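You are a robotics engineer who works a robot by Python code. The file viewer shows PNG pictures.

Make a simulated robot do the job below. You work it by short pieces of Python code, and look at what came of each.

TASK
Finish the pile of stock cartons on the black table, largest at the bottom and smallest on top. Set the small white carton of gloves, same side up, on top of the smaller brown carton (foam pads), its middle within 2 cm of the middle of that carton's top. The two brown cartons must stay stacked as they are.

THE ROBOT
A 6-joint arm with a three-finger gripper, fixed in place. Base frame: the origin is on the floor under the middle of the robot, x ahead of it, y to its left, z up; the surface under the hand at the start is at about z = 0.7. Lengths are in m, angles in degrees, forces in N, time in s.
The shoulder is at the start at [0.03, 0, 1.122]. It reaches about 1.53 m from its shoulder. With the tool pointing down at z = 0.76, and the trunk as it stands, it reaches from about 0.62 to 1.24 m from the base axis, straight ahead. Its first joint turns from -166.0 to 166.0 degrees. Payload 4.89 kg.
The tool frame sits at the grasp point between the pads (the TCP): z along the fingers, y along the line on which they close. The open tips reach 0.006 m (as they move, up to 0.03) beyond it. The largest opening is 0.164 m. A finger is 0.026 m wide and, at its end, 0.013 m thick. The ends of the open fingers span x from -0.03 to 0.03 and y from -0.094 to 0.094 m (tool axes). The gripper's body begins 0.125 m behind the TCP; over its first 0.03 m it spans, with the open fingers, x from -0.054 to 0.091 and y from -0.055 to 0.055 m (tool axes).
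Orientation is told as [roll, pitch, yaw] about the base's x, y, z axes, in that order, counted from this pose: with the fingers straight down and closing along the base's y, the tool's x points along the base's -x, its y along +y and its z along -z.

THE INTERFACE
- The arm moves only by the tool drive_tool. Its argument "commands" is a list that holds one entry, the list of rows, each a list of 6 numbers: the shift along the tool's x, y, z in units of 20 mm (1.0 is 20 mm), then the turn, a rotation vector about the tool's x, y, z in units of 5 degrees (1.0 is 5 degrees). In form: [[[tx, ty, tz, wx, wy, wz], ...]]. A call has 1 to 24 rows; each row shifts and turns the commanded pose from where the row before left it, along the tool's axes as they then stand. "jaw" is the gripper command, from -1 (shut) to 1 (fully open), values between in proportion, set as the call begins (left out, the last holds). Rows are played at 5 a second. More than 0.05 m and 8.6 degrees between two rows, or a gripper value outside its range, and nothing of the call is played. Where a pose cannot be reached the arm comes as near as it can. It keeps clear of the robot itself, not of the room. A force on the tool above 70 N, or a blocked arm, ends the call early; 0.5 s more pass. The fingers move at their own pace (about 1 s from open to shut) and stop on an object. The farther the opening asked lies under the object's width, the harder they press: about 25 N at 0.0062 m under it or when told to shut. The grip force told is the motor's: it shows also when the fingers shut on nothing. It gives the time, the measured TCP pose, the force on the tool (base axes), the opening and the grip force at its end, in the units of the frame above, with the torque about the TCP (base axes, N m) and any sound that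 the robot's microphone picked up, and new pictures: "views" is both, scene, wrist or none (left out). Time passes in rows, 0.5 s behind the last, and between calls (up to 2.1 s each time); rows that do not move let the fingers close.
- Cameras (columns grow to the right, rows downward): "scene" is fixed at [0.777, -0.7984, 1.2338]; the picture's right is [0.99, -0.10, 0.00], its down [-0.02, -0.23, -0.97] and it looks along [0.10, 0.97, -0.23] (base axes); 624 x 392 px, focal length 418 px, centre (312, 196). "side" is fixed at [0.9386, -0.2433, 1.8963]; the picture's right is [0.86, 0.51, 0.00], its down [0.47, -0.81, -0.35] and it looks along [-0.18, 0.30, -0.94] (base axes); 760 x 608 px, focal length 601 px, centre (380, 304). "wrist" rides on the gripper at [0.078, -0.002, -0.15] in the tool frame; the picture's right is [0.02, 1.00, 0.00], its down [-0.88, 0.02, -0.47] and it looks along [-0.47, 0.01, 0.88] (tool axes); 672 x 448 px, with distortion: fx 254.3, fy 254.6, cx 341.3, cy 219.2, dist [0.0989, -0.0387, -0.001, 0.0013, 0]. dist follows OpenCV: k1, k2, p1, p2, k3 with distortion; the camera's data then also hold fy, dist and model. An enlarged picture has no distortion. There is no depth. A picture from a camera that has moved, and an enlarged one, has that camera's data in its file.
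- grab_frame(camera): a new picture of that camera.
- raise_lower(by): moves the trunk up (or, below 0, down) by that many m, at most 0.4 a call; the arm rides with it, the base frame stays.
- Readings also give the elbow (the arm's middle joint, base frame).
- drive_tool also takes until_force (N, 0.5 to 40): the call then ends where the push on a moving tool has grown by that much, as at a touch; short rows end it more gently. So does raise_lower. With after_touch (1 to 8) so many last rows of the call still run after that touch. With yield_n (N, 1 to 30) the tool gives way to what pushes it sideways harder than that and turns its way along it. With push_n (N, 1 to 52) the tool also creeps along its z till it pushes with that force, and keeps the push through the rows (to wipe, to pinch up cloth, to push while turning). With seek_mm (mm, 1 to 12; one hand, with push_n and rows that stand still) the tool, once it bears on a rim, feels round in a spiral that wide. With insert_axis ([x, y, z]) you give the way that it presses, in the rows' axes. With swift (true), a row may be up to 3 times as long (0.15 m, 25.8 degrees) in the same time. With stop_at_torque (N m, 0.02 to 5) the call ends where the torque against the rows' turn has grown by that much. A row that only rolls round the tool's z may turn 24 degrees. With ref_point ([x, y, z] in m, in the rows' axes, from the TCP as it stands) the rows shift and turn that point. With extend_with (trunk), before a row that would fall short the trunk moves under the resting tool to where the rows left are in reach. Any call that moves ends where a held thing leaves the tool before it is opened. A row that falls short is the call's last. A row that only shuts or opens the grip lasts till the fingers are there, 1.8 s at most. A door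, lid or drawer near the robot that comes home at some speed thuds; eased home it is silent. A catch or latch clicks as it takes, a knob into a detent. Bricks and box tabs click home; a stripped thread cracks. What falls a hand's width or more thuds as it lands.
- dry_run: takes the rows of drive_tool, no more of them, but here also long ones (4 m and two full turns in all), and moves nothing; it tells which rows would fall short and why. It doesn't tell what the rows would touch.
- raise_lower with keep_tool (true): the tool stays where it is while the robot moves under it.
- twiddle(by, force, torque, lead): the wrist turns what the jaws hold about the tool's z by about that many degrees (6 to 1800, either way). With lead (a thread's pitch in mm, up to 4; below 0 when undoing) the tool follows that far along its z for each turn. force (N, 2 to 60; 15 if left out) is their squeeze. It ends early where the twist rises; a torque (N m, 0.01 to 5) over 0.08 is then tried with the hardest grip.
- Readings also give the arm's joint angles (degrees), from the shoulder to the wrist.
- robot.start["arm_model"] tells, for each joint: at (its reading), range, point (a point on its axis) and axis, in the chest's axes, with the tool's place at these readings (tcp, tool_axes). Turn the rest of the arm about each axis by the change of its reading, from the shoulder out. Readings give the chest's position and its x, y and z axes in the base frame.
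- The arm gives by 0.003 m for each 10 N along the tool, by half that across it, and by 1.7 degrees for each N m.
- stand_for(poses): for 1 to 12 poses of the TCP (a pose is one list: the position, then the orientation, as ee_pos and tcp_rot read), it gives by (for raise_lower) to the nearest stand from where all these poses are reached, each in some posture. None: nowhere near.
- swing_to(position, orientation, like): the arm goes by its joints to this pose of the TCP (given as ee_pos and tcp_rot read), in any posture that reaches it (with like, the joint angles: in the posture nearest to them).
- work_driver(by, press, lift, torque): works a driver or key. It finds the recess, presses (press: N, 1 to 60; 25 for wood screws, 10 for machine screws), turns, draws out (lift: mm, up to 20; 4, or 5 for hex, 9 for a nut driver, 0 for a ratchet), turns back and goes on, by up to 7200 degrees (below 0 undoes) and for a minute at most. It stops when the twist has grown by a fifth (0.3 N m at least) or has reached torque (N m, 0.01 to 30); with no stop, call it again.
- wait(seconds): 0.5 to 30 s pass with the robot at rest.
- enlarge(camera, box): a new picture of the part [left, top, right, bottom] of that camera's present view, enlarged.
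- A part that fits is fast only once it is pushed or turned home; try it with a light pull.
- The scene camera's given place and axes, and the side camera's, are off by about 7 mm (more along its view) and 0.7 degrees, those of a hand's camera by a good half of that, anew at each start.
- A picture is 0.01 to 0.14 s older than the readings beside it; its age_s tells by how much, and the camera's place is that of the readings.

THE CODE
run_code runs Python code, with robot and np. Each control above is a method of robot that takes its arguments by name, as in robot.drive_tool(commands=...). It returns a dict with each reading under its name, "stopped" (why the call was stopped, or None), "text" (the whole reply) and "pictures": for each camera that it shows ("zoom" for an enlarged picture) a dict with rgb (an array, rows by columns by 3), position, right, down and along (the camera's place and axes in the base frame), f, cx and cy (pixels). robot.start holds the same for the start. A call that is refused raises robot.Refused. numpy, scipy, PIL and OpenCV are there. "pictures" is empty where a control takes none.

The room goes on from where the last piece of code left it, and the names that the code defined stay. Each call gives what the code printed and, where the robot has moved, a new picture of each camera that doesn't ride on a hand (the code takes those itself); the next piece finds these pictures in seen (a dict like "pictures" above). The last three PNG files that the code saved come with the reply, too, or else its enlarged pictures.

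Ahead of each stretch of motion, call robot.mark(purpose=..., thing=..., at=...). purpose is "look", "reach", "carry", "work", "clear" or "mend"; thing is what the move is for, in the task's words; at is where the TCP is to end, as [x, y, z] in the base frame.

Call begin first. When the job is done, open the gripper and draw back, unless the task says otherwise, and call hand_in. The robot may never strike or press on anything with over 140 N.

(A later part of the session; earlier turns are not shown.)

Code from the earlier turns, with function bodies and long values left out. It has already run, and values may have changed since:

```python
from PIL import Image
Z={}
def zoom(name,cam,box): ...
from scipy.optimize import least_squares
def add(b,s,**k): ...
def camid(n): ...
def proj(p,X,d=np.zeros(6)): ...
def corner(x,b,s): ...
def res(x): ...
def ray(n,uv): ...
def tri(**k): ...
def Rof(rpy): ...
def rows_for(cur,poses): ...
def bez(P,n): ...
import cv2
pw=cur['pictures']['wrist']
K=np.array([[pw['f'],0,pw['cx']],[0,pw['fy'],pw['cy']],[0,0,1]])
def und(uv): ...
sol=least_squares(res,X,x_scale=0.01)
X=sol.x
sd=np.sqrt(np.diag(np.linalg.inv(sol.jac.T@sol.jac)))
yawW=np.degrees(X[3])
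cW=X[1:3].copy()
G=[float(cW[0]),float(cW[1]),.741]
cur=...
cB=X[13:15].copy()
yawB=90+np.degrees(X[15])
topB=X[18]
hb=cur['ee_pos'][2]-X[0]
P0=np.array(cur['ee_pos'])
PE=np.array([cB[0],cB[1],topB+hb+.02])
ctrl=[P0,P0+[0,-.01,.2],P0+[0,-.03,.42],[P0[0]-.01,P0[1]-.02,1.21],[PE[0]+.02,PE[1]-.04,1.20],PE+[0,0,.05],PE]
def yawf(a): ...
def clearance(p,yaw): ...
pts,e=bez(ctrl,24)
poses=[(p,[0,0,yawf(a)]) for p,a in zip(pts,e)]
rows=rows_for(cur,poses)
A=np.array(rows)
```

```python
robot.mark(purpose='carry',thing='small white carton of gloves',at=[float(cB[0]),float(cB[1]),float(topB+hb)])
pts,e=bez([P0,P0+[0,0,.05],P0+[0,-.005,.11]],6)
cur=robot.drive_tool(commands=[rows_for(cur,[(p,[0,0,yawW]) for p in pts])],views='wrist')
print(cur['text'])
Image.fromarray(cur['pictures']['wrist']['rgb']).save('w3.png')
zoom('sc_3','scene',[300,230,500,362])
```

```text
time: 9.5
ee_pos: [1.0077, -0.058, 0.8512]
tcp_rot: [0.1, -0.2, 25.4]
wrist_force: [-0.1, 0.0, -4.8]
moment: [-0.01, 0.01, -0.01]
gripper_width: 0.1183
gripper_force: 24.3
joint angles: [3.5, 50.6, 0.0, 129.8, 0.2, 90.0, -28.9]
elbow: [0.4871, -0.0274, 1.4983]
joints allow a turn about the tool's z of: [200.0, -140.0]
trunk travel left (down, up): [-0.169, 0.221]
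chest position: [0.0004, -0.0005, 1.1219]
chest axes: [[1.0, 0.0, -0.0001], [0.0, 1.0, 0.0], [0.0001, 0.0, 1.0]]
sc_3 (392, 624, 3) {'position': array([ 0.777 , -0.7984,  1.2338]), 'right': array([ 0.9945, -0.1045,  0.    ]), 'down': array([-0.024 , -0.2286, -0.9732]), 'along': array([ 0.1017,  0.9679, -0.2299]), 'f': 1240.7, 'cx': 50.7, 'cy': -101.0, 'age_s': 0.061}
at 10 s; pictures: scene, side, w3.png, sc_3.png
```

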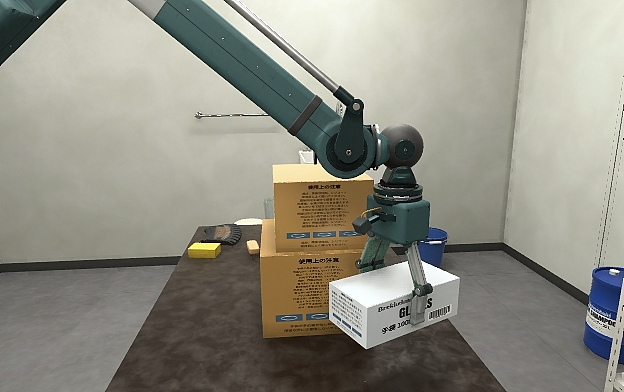

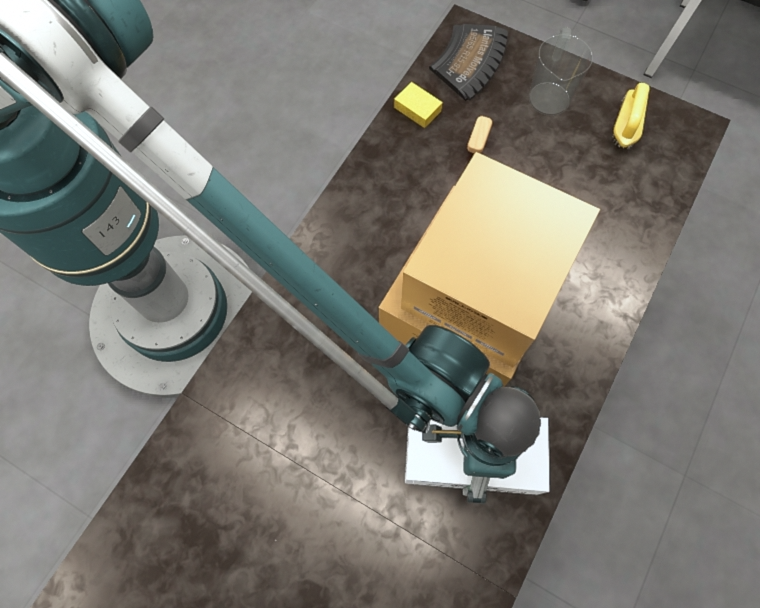

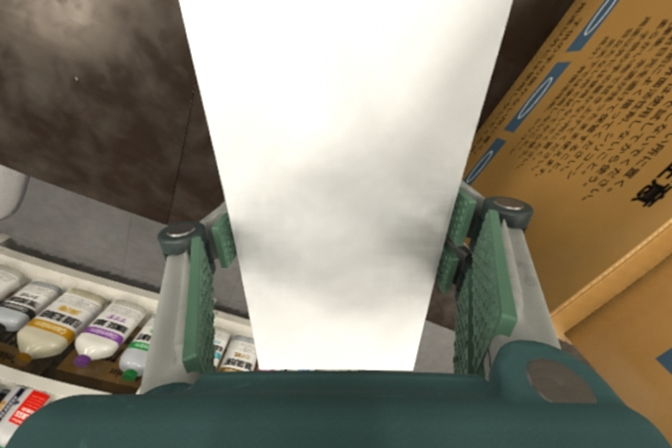

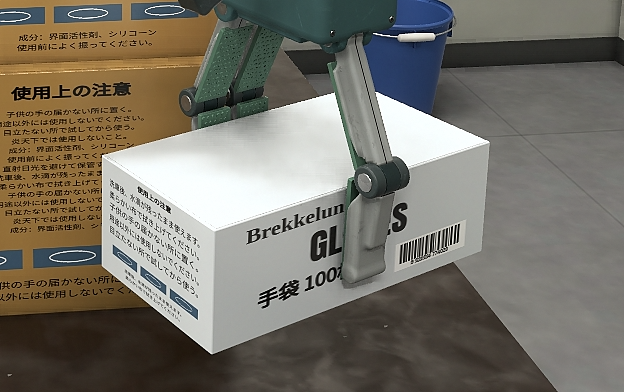

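```python
P1=np.array(cur['ee_pos']);PE=np.array([cB[0],cB[1],topB+hb+.018])
ctrl=[P1,P1+[0,-.005,.2],P1+[0,-.015,.36],[P1[0]-.02,P1[1]+.03,1.21],[PE[0]+.02,PE[1]-.04,1.19],PE+[0,0,.05],PE]
def yawf(a):
    t=np.clip((a-.15)/(.99-.15),0,1);return yawW+(yawB-yawW)*t*t*(3-2*t)
pts,e=bez(ctrl,23)
poses=[(p,[0,0,yawf(a)]) for p,a in zip(pts,e)]
cl=[round(clearance(p,r[2]),3) for p,r in poses];print(cl)
rows=rows_for(cur,poses);A=np.array(rows)
print(np.linalg.norm(A[:,:3],axis=1).max()*.02,np.linalg.norm(A[:,3:],axis=1).max()*5)
d=robot.dry_run(commands=[rows])['text'];print(d)
if min(cl[:-4])>.03 and 'every row' in d:
    cur=robot.drive_tool(commands=[rows],views='wrist')
    print(cur['text'])
    Image.fromarray(cur['pictures']['wrist']['rgb']).save('w4.png')
    zoom('sc_4','scene',[245,105,405,205])
    zoom('si_4','side',[370,130,630,338])
```

```text
[np.float64(0.037), np.float64(0.037), np.float64(0.04), np.float64(0.05), np.float64(0.052), np.float64(0.058), np.float64(0.058), np.float64(0.058), np.float64(0.065), np.float64(0.054), np.float64(0.04), np.float64(0.058), np.float64(0.075), np.float64(0.083), np.float64(0.084), np.float64(0.081), np.float64(0.075), np.float64(0.067), np.float64(0.057), np.float64(0.044), np.float64(0.031), np.float64(0.021), np.float64(0.018)]
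0.03911382636898541 7.501842185109064
every row is in reach
time: 10.9
ee_pos: [1.0072, -0.0613, 0.9253]
tcp_rot: [0.1, 0.4, 25.4]
wrist_force: [0.7, 0.6, -1.5]
moment: [-0.04, 0.03, -0.01]
gripper_width: 0.0685
gripper_force: 0.0
joint angles: [3.6, 46.3, 0.0, 124.3, -0.1, 90.3, -29.0]
elbow: [0.458, -0.0266, 1.5318]
joints allow a turn about the tool's z of: [200.0, -140.0]
trunk travel left (down, up): [-0.169, 0.221]
chest position: [0.0005, -0.0004, 1.1219]
chest axes: [[1.0, 0.0, -0.0002], [0.0, 1.0, -0.0001], [0.0002, 0.0001, 1.0]]
heard: thud
stopped in row 6: the held thing left the tool; the commanded pose is now the measured one
sc_4 (392, 624, 3) {'position': array([ 0.777 , -0.7984,  1.2338]), 'right': array([ 0.9945, -0.1045,  0.    ]), 'down': array([-0.024 , -0.2286, -0.9732]), 'along': array([ 0.1017,  0.9679, -0.2299]), 'f': 1629.3, 'cx': 261.3, 'cy': 355.9, 'age_s': 0.074}
si_4 (608, 760, 3) {'position': array([ 0.9386, -0.2433,  1.8963]), 'right': array([0.8622, 0.5065, 0.    ]), 'down': array([ 0.4743, -0.8073, -0.3511]), 'along': array([-0.1778,  0.3027, -0.9364]), 'f': 1756.6, 'cx': 29.2, 'cy': 508.6, 'age_s': 0.082}
at 11 s; pictures: scene, side, w4.png, sc_4.png, si_4.png
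```

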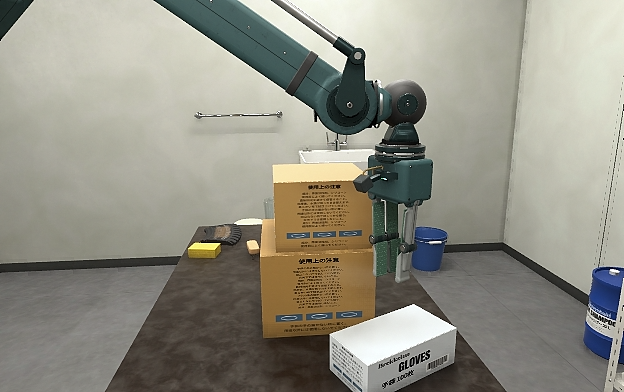

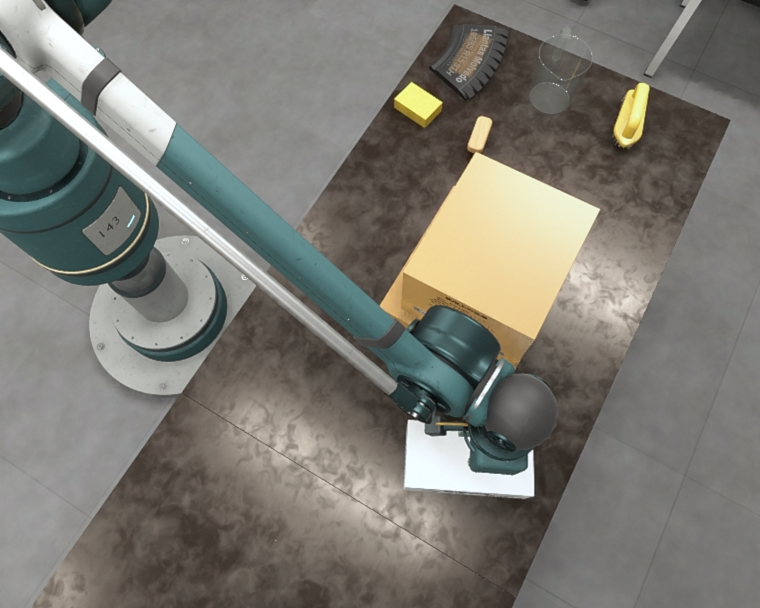

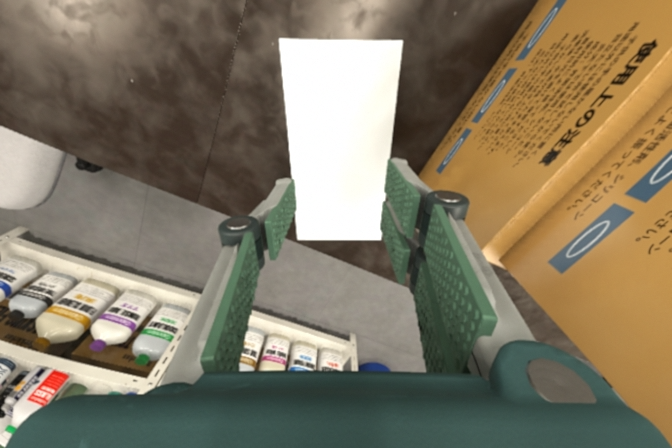

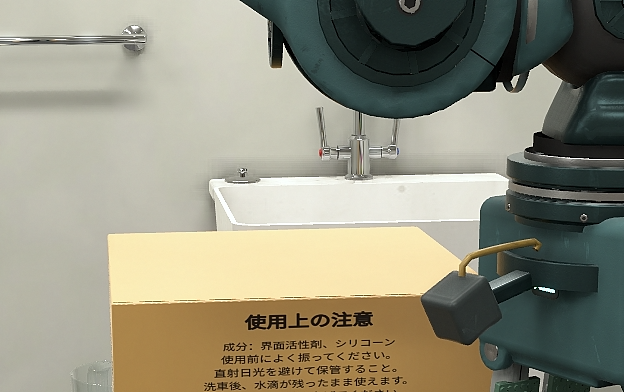

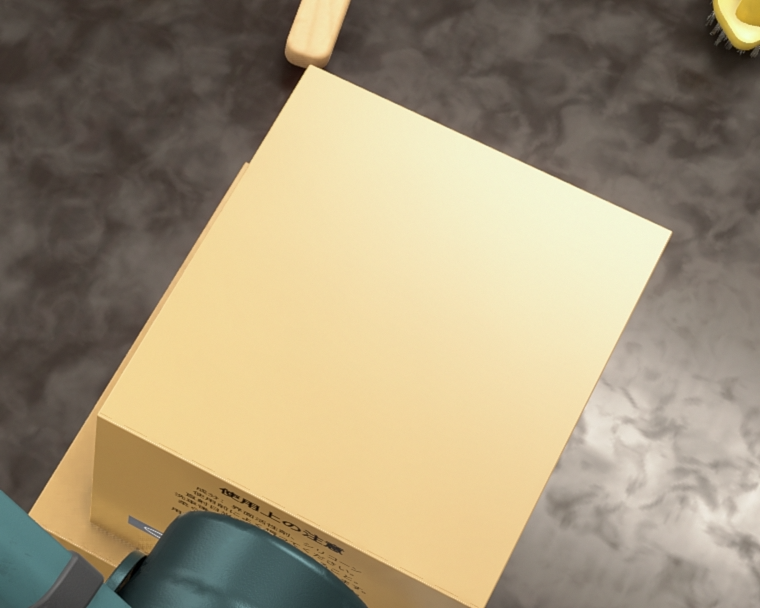

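```python
def edges(fn,rws):
    im=np.array(Image.open(fn)).astype(float).min(2)
    out=[]
    for r in rws:
        l=im[r];i=336
        while l[i]>150:i-=1
        a=i+(150-l[i])/(l[i+1]-l[i]);j=336
        while l[j]>150:j+=1
        b=j-(150-l[j])/(l[j-1]-l[j]);out.append((round(a,1),round(b,1),round(b-a,1)))
    return np.array(out)
print(edges('w2.png',[5,50,100,150]));print(edges('w3.png',[5,50,100,150]))
zoom('sc_5','scene',[315,285,475,392])
zoom('si_5','side',[390,395,550,523])
zoom('w_5','wrist',[160,20,520,260])
print(robot.grab_frame(camera='wrist')['text'])
```

```text
[[179.1 511.  331.9]
 [189.6 498.4 308.8]
 [201.5 483.8 282.3]
 [213.3 469.  255.7]]
[[179.2 510.6 331.4]
 [189.8 498.1 308.3]
 [201.5 483.5 282.1]
 [213.4 468.9 255.5]]
sc_5 (392, 624, 3) {'position': array([ 0.777 , -0.7984,  1.2338]), 'right': array([ 0.9945, -0.1045,  0.    ]), 'down': array([-0.024 , -0.2286, -0.9732]), 'along': array([ 0.1017,  0.9679, -0.2299]), 'f': 1530.5, 'cx': 7.9, 'cy': -326.1, 'age_s': 0.084}
si_5 (608, 760, 3) {'position': array([ 0.9386, -0.2433,  1.8963]), 'right': array([0.8622, 0.5065, 0.    ]), 'down': array([ 0.4743, -0.8073, -0.3511]), 'along': array([-0.1778,  0.3027, -0.9364]), 'f': 2854.5, 'cx': -47.5, 'cy': -432.2, 'age_s': 0.092}
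w_5 (448, 672, 3) {'position': array([ 0.9371, -0.0972,  1.0786]), 'right': array([-0.4478,  0.8941,  0.001 ]), 'down': array([0.7902, 0.3953, 0.4683]), 'along': array([ 0.4183,  0.2106, -0.8836]), 'f': 493.0, 'cx': 339.0, 'cy': 368.9, 'age_s': 0.039}
taken
at 12 s; pictures: sc_5.png, si_5.png, w_5.png
```

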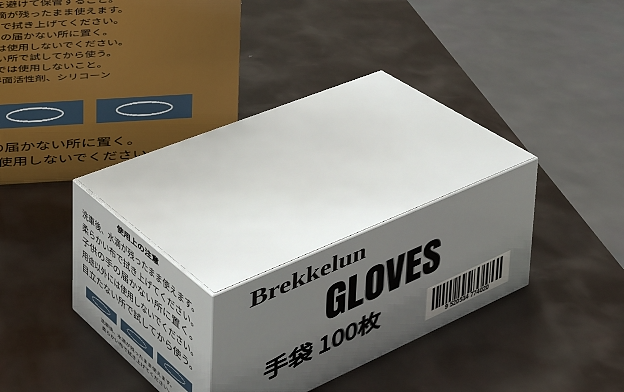

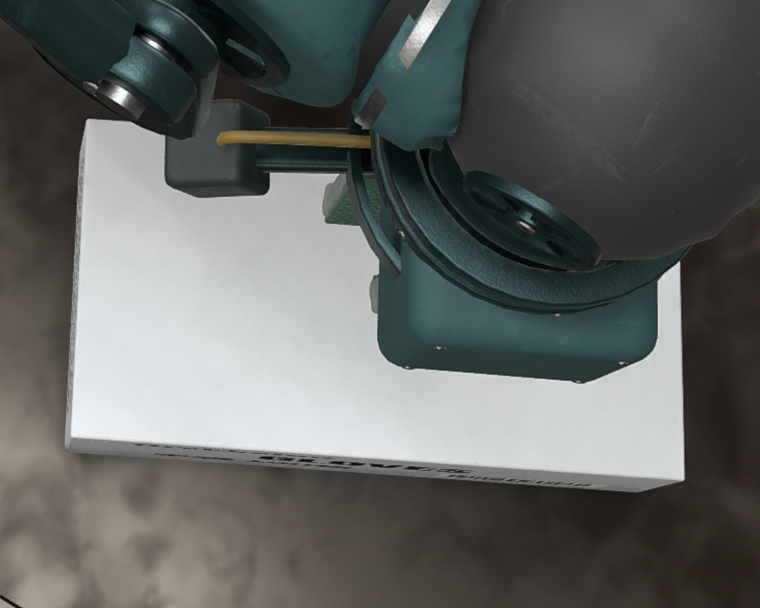

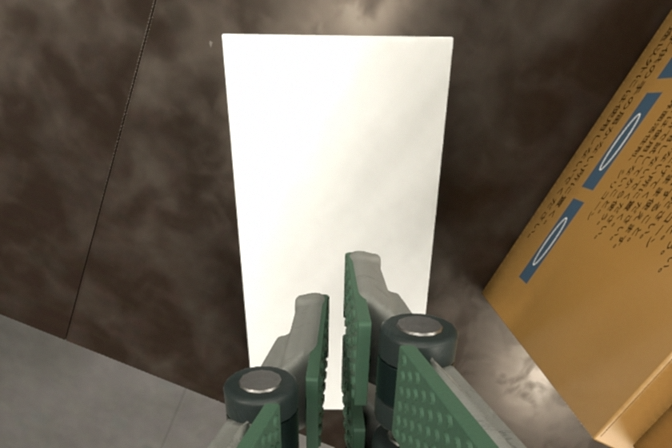

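```python
def fitbox(ob,top0,free_z=False):
    def f(y):
        x=X.copy();x[1:4]=y[:3]
        dz=(y[3] if free_z else top0)-X[6];x[0]+=dz;x[6]+=dz
        return np.r_[np.concatenate([proj(Z[n],corner(x,0,s),X[19+6*camid(n):25+6*camid(n)])-uv for s,n,uv in ob]),(y[3]-top0)*1]
    return f
ob=[((-1,1,1),'sc_5',(73,180)),((1,1,1),'sc_5',(380,70)),((1,-1,1),'sc_5',(538,157)),((-1,-1,1),'sc_5',(213,295)),
    ((-1,1,1),'si_5',(86,119)),((-1,-1,1),'si_5',(71,437)),((1,-1,1),'si_5',(685,480)),((-1,-1,1),'w_5',(222,33)),((-1,1,1),'w_5',(453,37))]
s=least_squares(fitbox(ob,X[6]),np.r_[X[1:4],X[6]],x_scale=.01);print(s.x,np.degrees(s.x[2]),s.fun.round(1))
cW=s.x[:2];yawW=np.degrees(s.x[2])
# finger tip height at the first grip
c,v=ray('sc_2',(345,347));nrm=np.array([-np.sin(X[3]),np.cos(X[3]),0]);t=((P0-nrm*.068-c)@nrm)/(v@nrm);tip=(c+t*v)[2];print('tip z',tip,'beyond TCP',P0[2]-tip)
G=[float(cW[0]),float(cW[1]),float(max(.731,X[0]+.010+P0[2]-tip))];print(G)
robot.mark(purpose='mend',thing='small white carton of gloves',at=G)
pts,e=bez([cur['ee_pos'],[G[0],G[1],.86],[G[0],G[1],.825]],8)
cur=robot.drive_tool(commands=[rows_for(cur,[(p,[0,0,yawW]) for p in pts])],jaw=.81)
print(cur['text'])
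if cur['stopped'] is None and cur['gripper_width']>.144:
    pts,e=bez([cur['ee_pos'],[G[0],G[1],.8],G],7)
    cur=robot.drive_tool(commands=[rows_for(cur,[(p,[0,0,yawW]) for p in pts])])
    print(cur['text'])
    if cur['stopped'] is None and np.linalg.norm(cur['wrist_force'])<4 and np.linalg.norm(np.array(cur['ee_pos'])-G)<.005:
        cur=robot.drive_tool(commands=[[[0]*6]],jaw=-1,views='wrist')
        print(cur['text'])
        Image.fromarray(cur['pictures']['wrist']['rgb']).save('w6.png')
        zoom('sc_6','scene',[300,260,500,392])
```

```text
[ 1.0073 -0.0574  0.4617  0.7756] 26.45300838944603 [-1.   0.4  0.5  0.   0.1  0.4  0.   1.9 -0.3  1.1 -0.9  1.1 -0.9 -0.2  2.6  2.7  1.4  0.5  0. ]
tip z 0.7175105442120308 beyond TCP 0.02448945578796924
[1.0073358018480556, -0.05743746374905148, 0.731]
time: 13.9
ee_pos: [1.0067, -0.0567, 0.8254]
tcp_rot: [-0.1, 0.2, 26.2]
wrist_force: [0.0, 0.6, -0.4]
moment: [0.01, 0.0, 0.0]
gripper_width: 0.1488
gripper_force: 0.0
joint angles: [3.4, 52.3, 0.0, 131.5, 0.0, 90.2, -29.7]
elbow: [0.5002, -0.0279, 1.4836]
joints allow a turn about the tool's z of: [200.0, -140.0]
trunk travel left (down, up): [-0.169, 0.221]
chest position: [0.0003, -0.0005, 1.1219]
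chest axes: [[1.0, 0.0, 0.0], [0.0, 1.0, 0.0], [0.0, 0.0, 1.0]]
time: 15.7
ee_pos: [1.0094, -0.0567, 0.7314]
tcp_rot: [0.1, -0.2, 26.6]
wrist_force: [-0.3, 0.0, -0.2]
moment: [0.04, 0.02, 0.01]
gripper_width: 0.1488
gripper_force: 0.0
joint angles: [3.4, 58.8, 0.0, 137.1, 0.2, 89.8, -30.1]
elbow: [0.5354, -0.0306, 1.4309]
joints allow a turn about the tool's z of: [200.0, -140.0]
trunk travel left (down, up): [-0.169, 0.221]
chest position: [0.0003, -0.0005, 1.122]
chest axes: [[1.0, 0.0, 0.0], [0.0, 1.0, 0.0], [0.0, 0.0, 1.0]]
time: 17.0
ee_pos: [1.0095, -0.0568, 0.7317]
tcp_rot: [0.1, -0.1, 26.5]
wrist_force: [-0.5, 0.5, 0.3]
mean force: [-0.05, -0.11, 0.56]
moment: [-0.28, -0.11, -0.01]
gripper_width: 0.1185
gripper_force: 24.4
joint angles: [3.4, 58.8, 0.0, 137.1, 0.2, 89.8, -29.9]
elbow: [0.5354, -0.0306, 1.4309]
joints allow a turn about the tool's z of: [200.0, -140.0]
trunk travel left (down, up): [-0.169, 0.221]
chest position: [0.0003, -0.0004, 1.1219]
chest axes: [[1.0, 0.0, 0.0], [0.0, 1.0, -0.0001], [0.0, 0.0001, 1.0]]
sc_6 (392, 624, 3) {'position': array([ 0.777 , -0.7984,  1.2338]), 'right': array([ 0.9945, -0.1045,  0.    ]), 'down': array([-0.024 , -0.2286, -0.9732]), 'along': array([ 0.1017,  0.9679, -0.2299]), 'f': 1240.7, 'cx': 50.7, 'cy': -190.1, 'age_s': 0.093}
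at 17 s; pictures: scene, side, w6.png, sc_6.png
```

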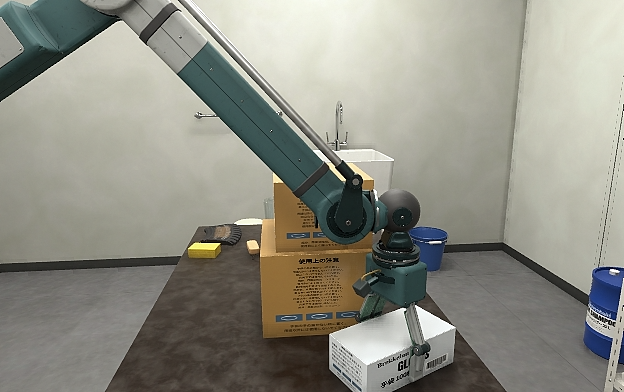

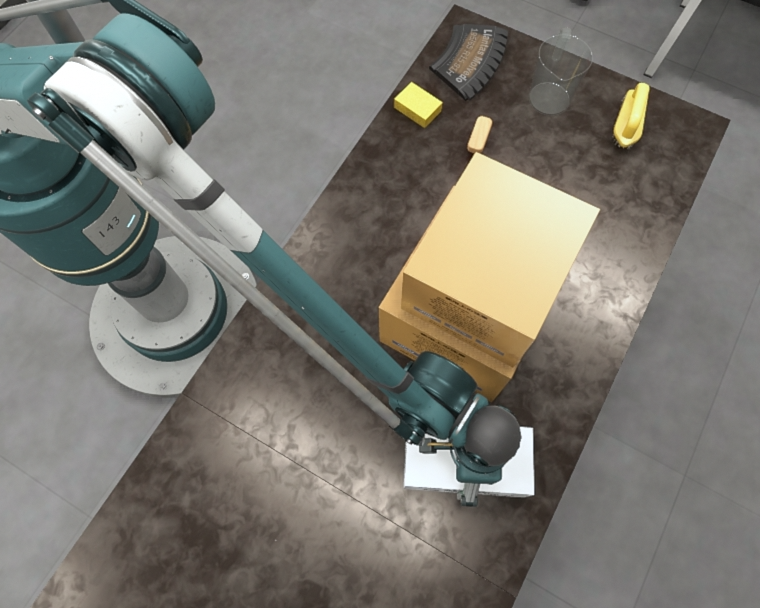

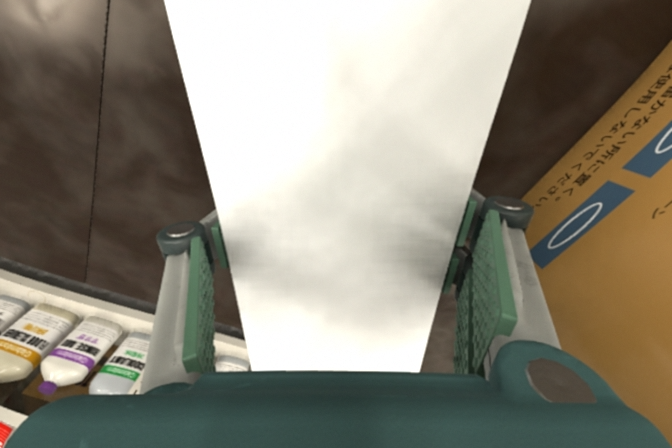

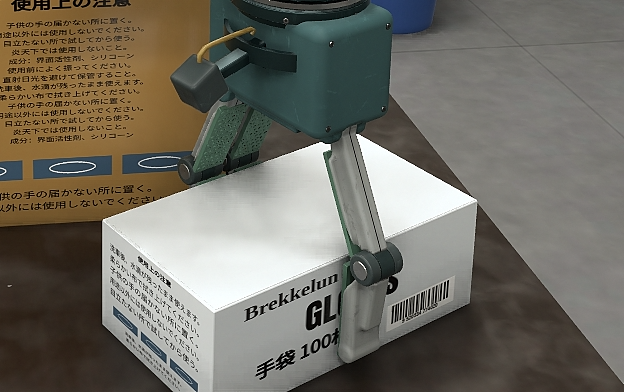

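```python
P0=np.array(cur['ee_pos']);hb=P0[2]-X[0]
PE=np.array([cB[0],cB[1]+.002,topB+hb+.016])
ctrl=[P0,P0+[0,-.005,.2],P0+[0,-.02,.46],[P0[0]-.01,P0[1]-.02,1.21],[PE[0]+.02,PE[1]-.04,1.16],PE+[0,0,.04],PE]
def yawf(a):
    t=np.clip((a-.27)/(1-.27),0,1);return yawW+(yawB-yawW)*t*t*(3-2*t)
pts,e=bez(ctrl,24)
poses=[(p,[0,0,yawf(a)]) for p,a in zip(pts,e)]
cl=np.array([clearance(p,r[2]) for p,r in poses]);print(cl)
rows=rows_for(cur,poses);A=np.array(rows)
print(np.linalg.norm(A[:,:3],axis=1).max()*.02,np.linalg.norm(A[:,3:],axis=1).max()*5)
d=robot.dry_run(commands=[rows])['text'];print(d)
if min(cl[:-4])>.03 and 'every row' in d:
    robot.mark(purpose='carry',thing='small white carton of gloves',at=[float(PE[0]),float(PE[1]),float(topB+hb)])
    cur=robot.drive_tool(commands=[rows],jaw=-1,views='wrist')
    print(cur['text'])
    Image.fromarray(cur['pictures']['wrist']['rgb']).save('w7.png')
    zoom('sc_7','scene',[245,105,405,205])
    zoom('si_7','side',[370,130,630,338])
```

```text
[0.0356 0.0359 0.0364 0.037  0.0379 0.0388 0.0406 0.0539 0.0594 0.0588 0.0574 0.046  0.0293 0.0533 0.0681 0.0726 0.0712 0.0664 0.0594 0.0509 0.0408
 0.0292 0.0195 0.016 ]
0.043205914161275304 7.967477391460545
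every row is in reach
at 17 s; pictures: scene, side
```

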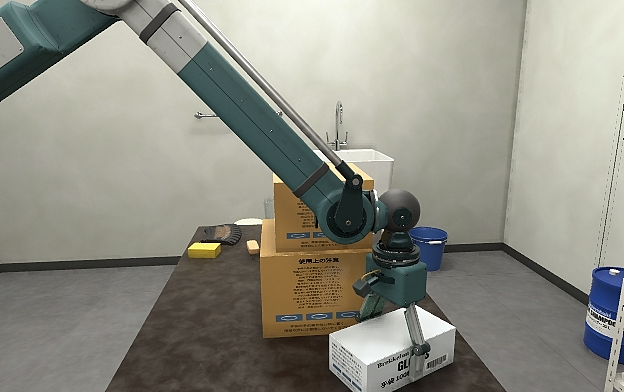

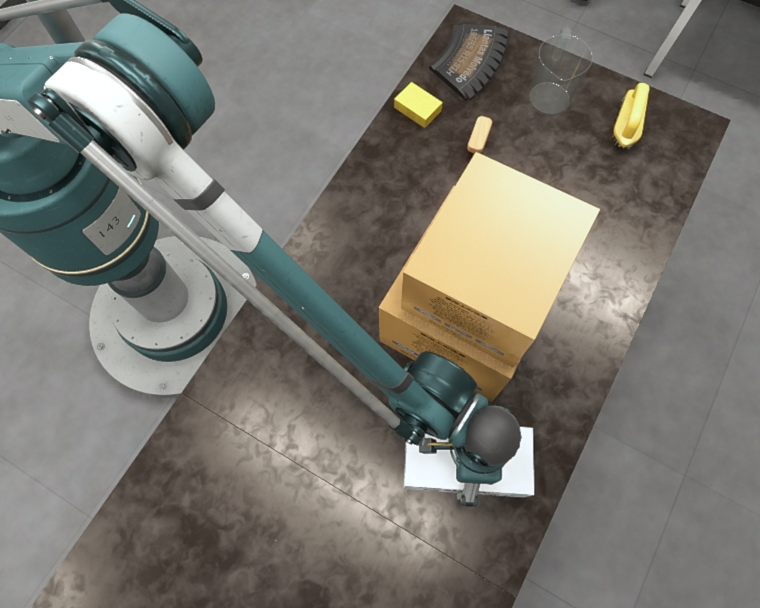

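```python
ctrl=[P0,P0+[0,-.005,.2],P0+[0,-.025,.48],[P0[0]-.01,P0[1]-.025,1.22],[PE[0]+.02,PE[1]-.04,1.15],PE+[0,0,.04],PE]
pts,e=bez(ctrl,24)
poses=[(p,[0,0,yawf(a)]) for p,a in zip(pts,e)]
cl=np.array([clearance(p,r[2]) for p,r in poses]);print(cl)
rows=rows_for(cur,poses);A=np.array(rows)
print(np.linalg.norm(A[:,:3],axis=1).max()*.02,np.linalg.norm(A[:,3:],axis=1).max()*5)
d=robot.dry_run(commands=[rows])['text'];print(d)
if min(cl[:-4])>.03 and 'every row' in d:
    robot.mark(purpose='carry',thing='small white carton of gloves',at=[float(PE[0]),float(PE[1]),float(topB+hb)])
    cur=robot.drive_tool(commands=[rows],jaw=-1,views='wrist')
    print(cur['text'])
    Image.fromarray(cur['pictures']['wrist']['rgb']).save('w7.png')
    zoom('sc_7','scene',[245,105,405,205])
    zoom('si_7','side',[370,130,630,338])
```

```text
[0.0356 0.0359 0.0364 0.0371 0.0381 0.0393 0.0416 0.055  0.0609 0.0608 0.0609 0.0491 0.036  0.0589 0.0724 0.0751 0.0721 0.0662 0.0586 0.05   0.0404
 0.0292 0.0195 0.016 ]
0.04370912262522324 7.967477391460545
every row is in reach
time: 22.3
ee_pos: [0.8824, 0.2157, 1.1059]
tcp_rot: [0.0, -0.2, 90.7]
wrist_force: [-0.2, -1.1, -4.4]
moment: [-0.04, 0.02, 0.02]
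gripper_width: 0.1185
gripper_force: 24.4
joint angles: [-14.2, 28.8, 0.0, 115.9, 0.1, 89.8, -76.5]
elbow: [0.3051, 0.0697, 1.6419]
joints allow a turn about the tool's z of: [240.0, -90.0]
trunk travel left (down, up): [-0.169, 0.221]
chest position: [0.0005, -0.0005, 1.1219]
chest axes: [[1.0, 0.0, -0.0002], [0.0, 1.0, 0.0], [0.0002, 0.0, 1.0]]
sc_7 (392, 624, 3) {'position': array([ 0.777 , -0.7984,  1.2338]), 'right': array([ 0.9945, -0.1045,  0.    ]), 'down': array([-0.024 , -0.2286, -0.9732]), 'along': array([ 0.1017,  0.9679, -0.2299]), 'f': 1629.3, 'cx': 261.3, 'cy': 355.9, 'age_s': 0.076}
si_7 (608, 760, 3) {'position': array([ 0.9386, -0.2433,  1.8963]), 'right': array([0.8622, 0.5065, 0.    ]), 'down': array([ 0.4743, -0.8073, -0.3511]), 'along': array([-0.1778,  0.3027, -0.9364]), 'f': 1756.6, 'cx': 29.2, 'cy': 508.6, 'age_s': 0.084}
at 22 s; pictures: scene, side, w7.png, sc_7.png, si_7.png
```

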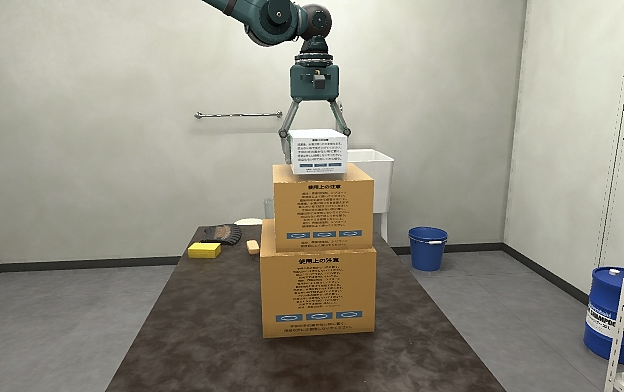

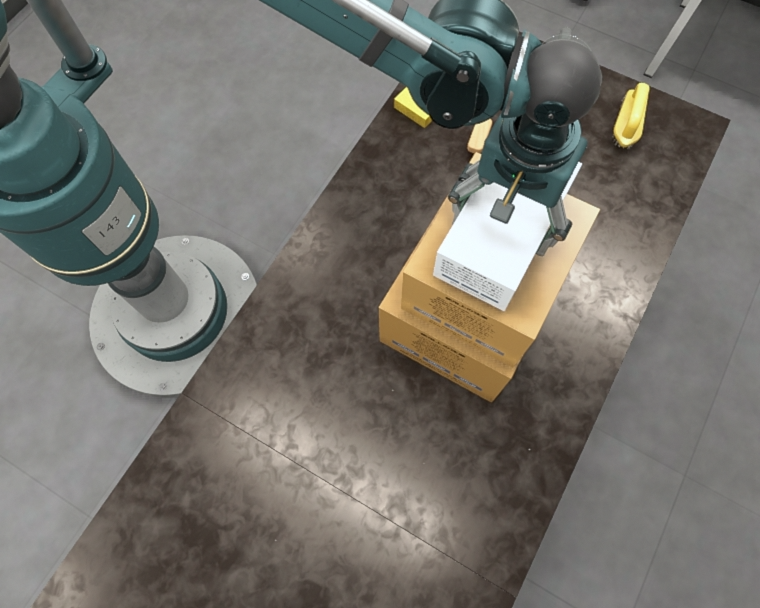

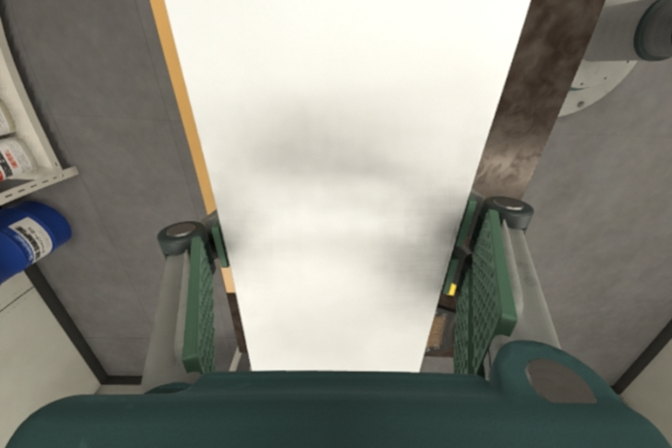

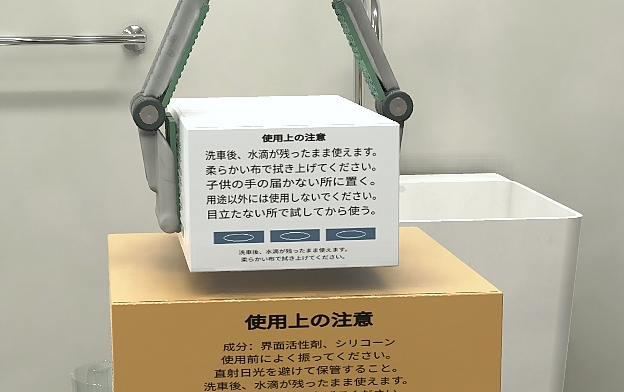

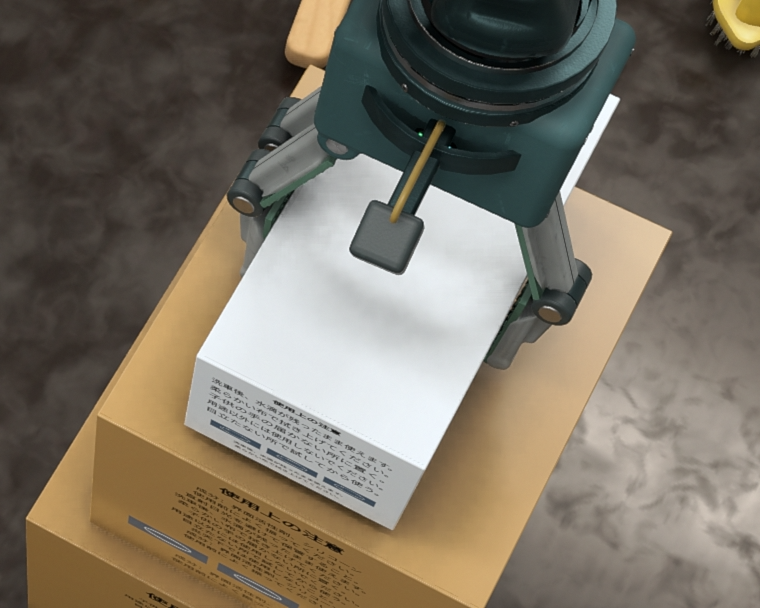

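```python
H=X[6]-X[0]
ob=[((-1,1,1),'sc_7',(187,128)),((-1,-1,1),'sc_7',(400,124)),((-1,1,0),'sc_7',(190,271)),((-1,-1,0),'sc_7',(398,266)),((1,-1,1),'sc_7',(340,95)),
    ((-1,1,1),'si_7',(197,355)),((-1,-1,1),'si_7',(423,471)),((-1,1,0),'si_7',(185,423)),((-1,-1,0),'si_7',(393,530)),((1,-1,1),'si_7',(620,98))]
s=least_squares(fitbox(ob,1.15,True),np.r_[cB,np.pi/2,1.15],x_scale=.01);print(s.x,np.degrees(s.x[2]),s.fun.round(1))
off=cB-s.x[:2];gap=s.x[3]-H-topB;print('off',off,'gap',gap)
if np.linalg.norm(off)<.012 and .005<gap<.025:
    p=np.array(cur['ee_pos']);T=p+np.r_[off,-gap]
    robot.mark(purpose='carry',thing='small white carton of gloves',at=[float(a) for a in T])
    zs=[.004,.008,.011]+list(np.arange(.013,gap+.0065,.002))
    poses=[(p+np.r_[off*min(1,z/.008),-z],[0,0,yawB]) for z in zs]
    cur=robot.drive_tool(commands=[rows_for(cur,poses)],until_force=4)
    print(cur['text'])
    zoom('sc_8','scene',[245,105,405,205])
```

```text
[0.8784 0.218  1.5816 1.1488] 90.62175927213408 [-1.4  0.3  1.3  0.4 -1.6  0.8  1.8  0.  -0.8  0.  -2.6 -0.   2.9 -0.5 -2.7 -0.1  0.9  0.3  2.  -0.1 -0. ]
off [ 0.0072 -0.0023] gap 0.01453477747913201
time: 24.2
ee_pos: [0.8903, 0.2139, 1.0911]
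tcp_rot: [0.1, -0.3, 90.7]
wrist_force: [0.1, -0.3, -4.6]
moment: [0.08, 0.02, -0.05]
gripper_width: 0.1185
gripper_force: 24.6
joint angles: [-13.9, 30.1, 0.0, 116.8, 0.2, 89.9, -76.7]
elbow: [0.3186, 0.0705, 1.6354]
joints allow a turn about the tool's z of: [240.0, -90.0]
trunk travel left (down, up): [-0.169, 0.221]
chest position: [0.0004, -0.0005, 1.1219]
chest axes: [[1.0, 0.0, -0.0001], [0.0, 1.0, 0.0], [0.0001, 0.0, 1.0]]
stopped in row 7: the force on the tool changed by as much as was asked; the commanded pose now lies on the row's line, as far along as the tool got
sc_8 (392, 624, 3) {'position': array([ 0.777 , -0.7984,  1.2338]), 'right': array([ 0.9945, -0.1045,  0.    ]), 'down': array([-0.024 , -0.2286, -0.9732]), 'along': array([ 0.1017,  0.9679, -0.2299]), 'f': 1629.3, 'cx': 261.3, 'cy': 355.9, 'age_s': 0.055}
at 24 s; pictures: scene, side, sc_8.png
```

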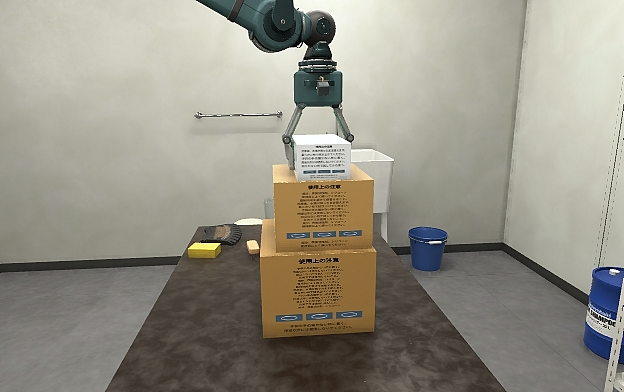

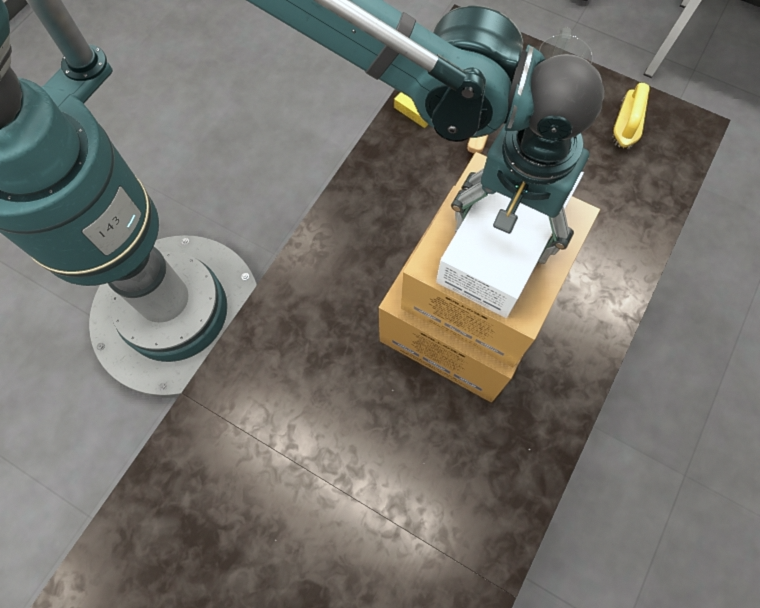

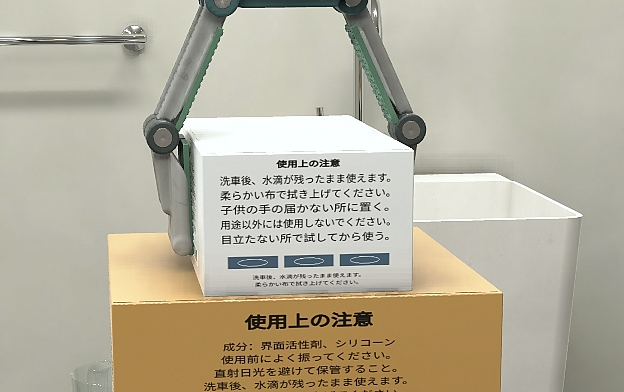

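```python
cur=robot.drive_tool(commands=[[[0,0,.075,0,0,0]]])
print(cur['ee_pos'],cur['wrist_force'],cur['moment'])
if cur['wrist_force'][2]>-3:
    p=np.array(cur['ee_pos']);E=p+[-.06,-.02,.19]
    robot.mark(purpose='clear',thing='small white carton of gloves',at=[float(a) for a in E])
    cur=robot.drive_tool(commands=[[[0]*6]],jaw=1)
    print(cur['ee_pos'],cur['wrist_force'],cur['gripper_width'])
    if cur['gripper_width']>.15:
        pts,e=bez([cur['ee_pos'],p+[0,0,.1],p+[0,0,.16],E],10)
        cur=robot.drive_tool(commands=[rows_for(cur,[(q,[0,0,yawB]) for q in pts])],views='wrist')
        print(cur['text'])
        Image.fromarray(cur['pictures']['wrist']['rgb']).save('w9.png')
        zoom('sc_9','scene',[245,105,405,205])
        zoom('si_9','side',[370,130,630,338])
```

```text
[0.8882, 0.2126, 1.091] [0.1, 0.0, 4.0] [-0.52, 0.95, -0.12]
[0.8882, 0.2125, 1.0911] [0.8, 0.1, -0.2] 0.1639
time: 28.4
ee_pos: [0.8298, 0.1949, 1.2808]
tcp_rot: [0.0, 0.3, 90.6]
wrist_force: [0.3, -0.5, 0.0]
moment: [0.0, 0.0, 0.01]
gripper_width: 0.1639
gripper_force: 0.1
joint angles: [-13.8, 18.3, 0.0, 101.3, -0.3, 90.0, -76.8]
elbow: [0.2104, 0.0438, 1.6851]
joints allow a turn about the tool's z of: [240.0, -90.0]
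trunk travel left (down, up): [-0.169, 0.221]
chest position: [0.0004, -0.0005, 1.1219]
chest axes: [[1.0, 0.0, -0.0001], [0.0, 1.0, 0.0], [0.0001, 0.0, 1.0]]
sc_9 (392, 624, 3) {'position': array([ 0.777 , -0.7984,  1.2338]), 'right': array([ 0.9945, -0.1045,  0.    ]), 'down': array([-0.024 , -0.2286, -0.9732]), 'along': array([ 0.1017,  0.9679, -0.2299]), 'f': 1629.3, 'cx': 261.3, 'cy': 355.9, 'age_s': 0.091}
si_9 (608, 760, 3) {'position': array([ 0.9386, -0.2433,  1.8963]), 'right': array([0.8622, 0.5065, 0.    ]), 'down': array([ 0.4743, -0.8073, -0.3511]), 'along': array([-0.1778,  0.3027, -0.9364]), 'f': 1756.6, 'cx': 29.2, 'cy': 508.6, 'age_s': 0.1}
at 28 s; pictures: scene, side, w9.png, sc_9.png, si_9.png
```

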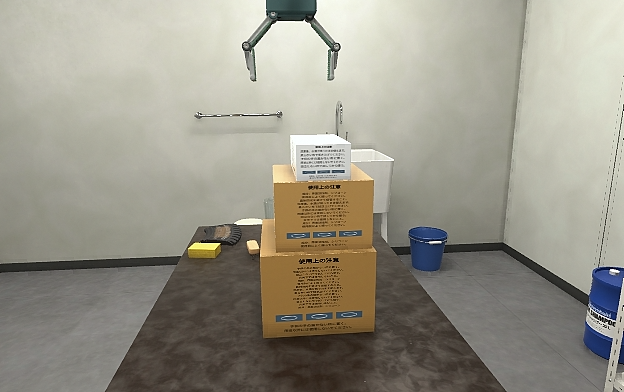

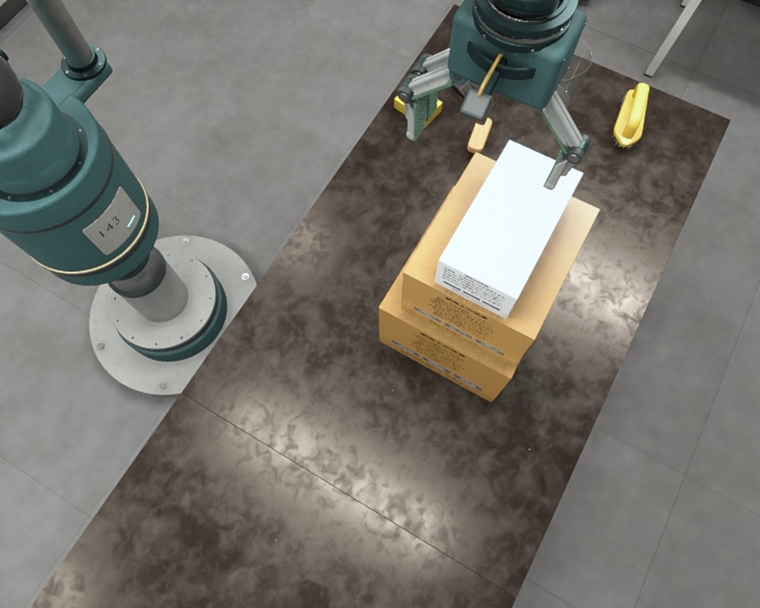

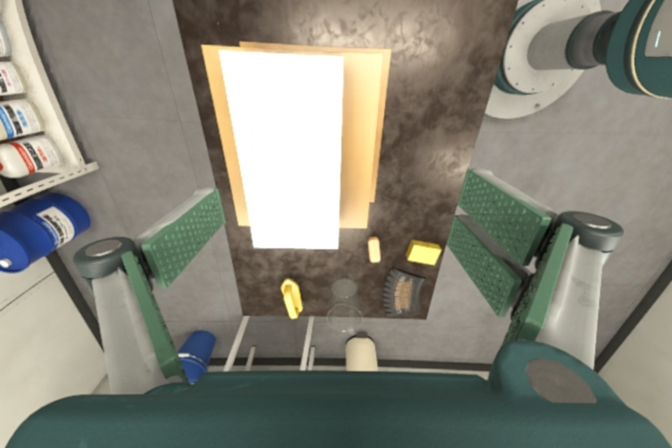

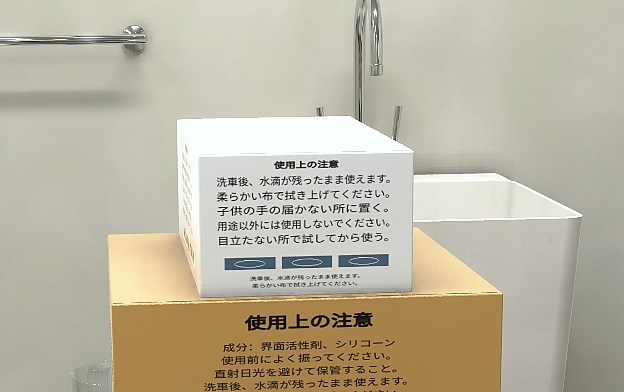

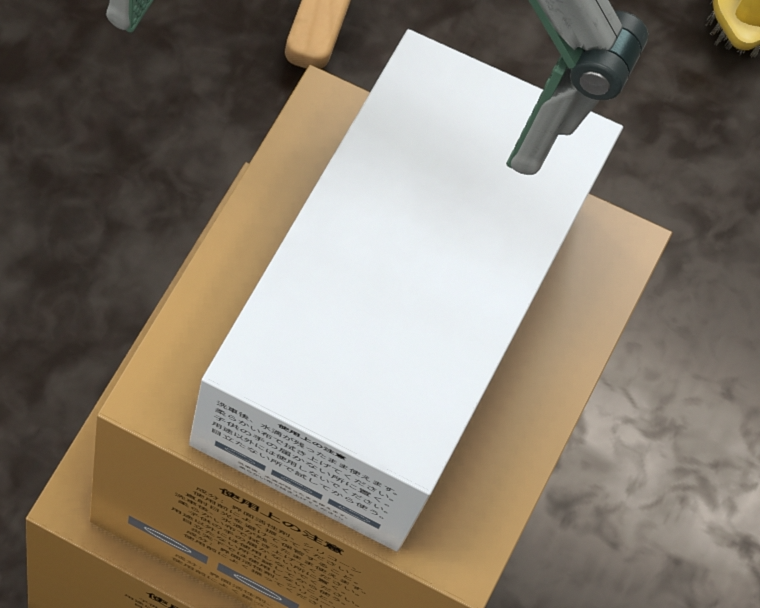

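```python
ob=[((-1,1,1),'sc_9',(198,156)),((-1,-1,1),'sc_9',(413,151)),((-1,1,0),'sc_9',(201,297)),((-1,-1,0),'sc_9',(411,292)),((1,-1,1),'sc_9',(351,116)),((1,1,1),'sc_9',(177,119)),
    ((-1,1,1),'si_9',(202,378)),((-1,-1,1),'si_9',(429,494)),((-1,1,0),'si_9',(190,444)),((-1,-1,0),'si_9',(398,551)),((1,-1,1),'si_9',(623,127)),((1,1,1),'si_9',(408,29))]
s=least_squares(fitbox(ob,topB+H,True),np.r_[cB,np.pi/2,topB+H],x_scale=.01)
print('offset mm',(s.x[:2]-cB)*1000,'gap mm',(s.x[3]-H-topB)*1000,'yaw',np.degrees(s.x[2]),s.fun.round(1))
for b,sg,uv in [(2,(1,1,1),(672,232)),(2,(-1,1,1),(310,65)),(2,(-1,-1,1),(98,414)),(1,(-1,-1,1),(26,519))]:
    print(proj(Z['si_9'],corner(X,b,sg),X[25:31])-uv)
```

```text
offset mm [-0.3059 -0.6992] gap mm 0.005838329968366196 yaw 90.40363663356726 [ 0.1 -0.7  0.6  0.1 -0.3  1.   0.9  0.1 -0.7  0.5  0.3  0.5 -0.8  1.   0.2  0.3 -1.3  0.1 -0.7  0.4  1.1 -1.7  0.9 -1.1  0. ]
[-0.1481  0.1142]
[-0.3638  0.2773]
[-0.3353  0.5737]
[ 0.066  -0.5998]
at 28 s; pictures: none, as the robot has not moved
```

Request:
hand_in()

```text
Handed in.
```

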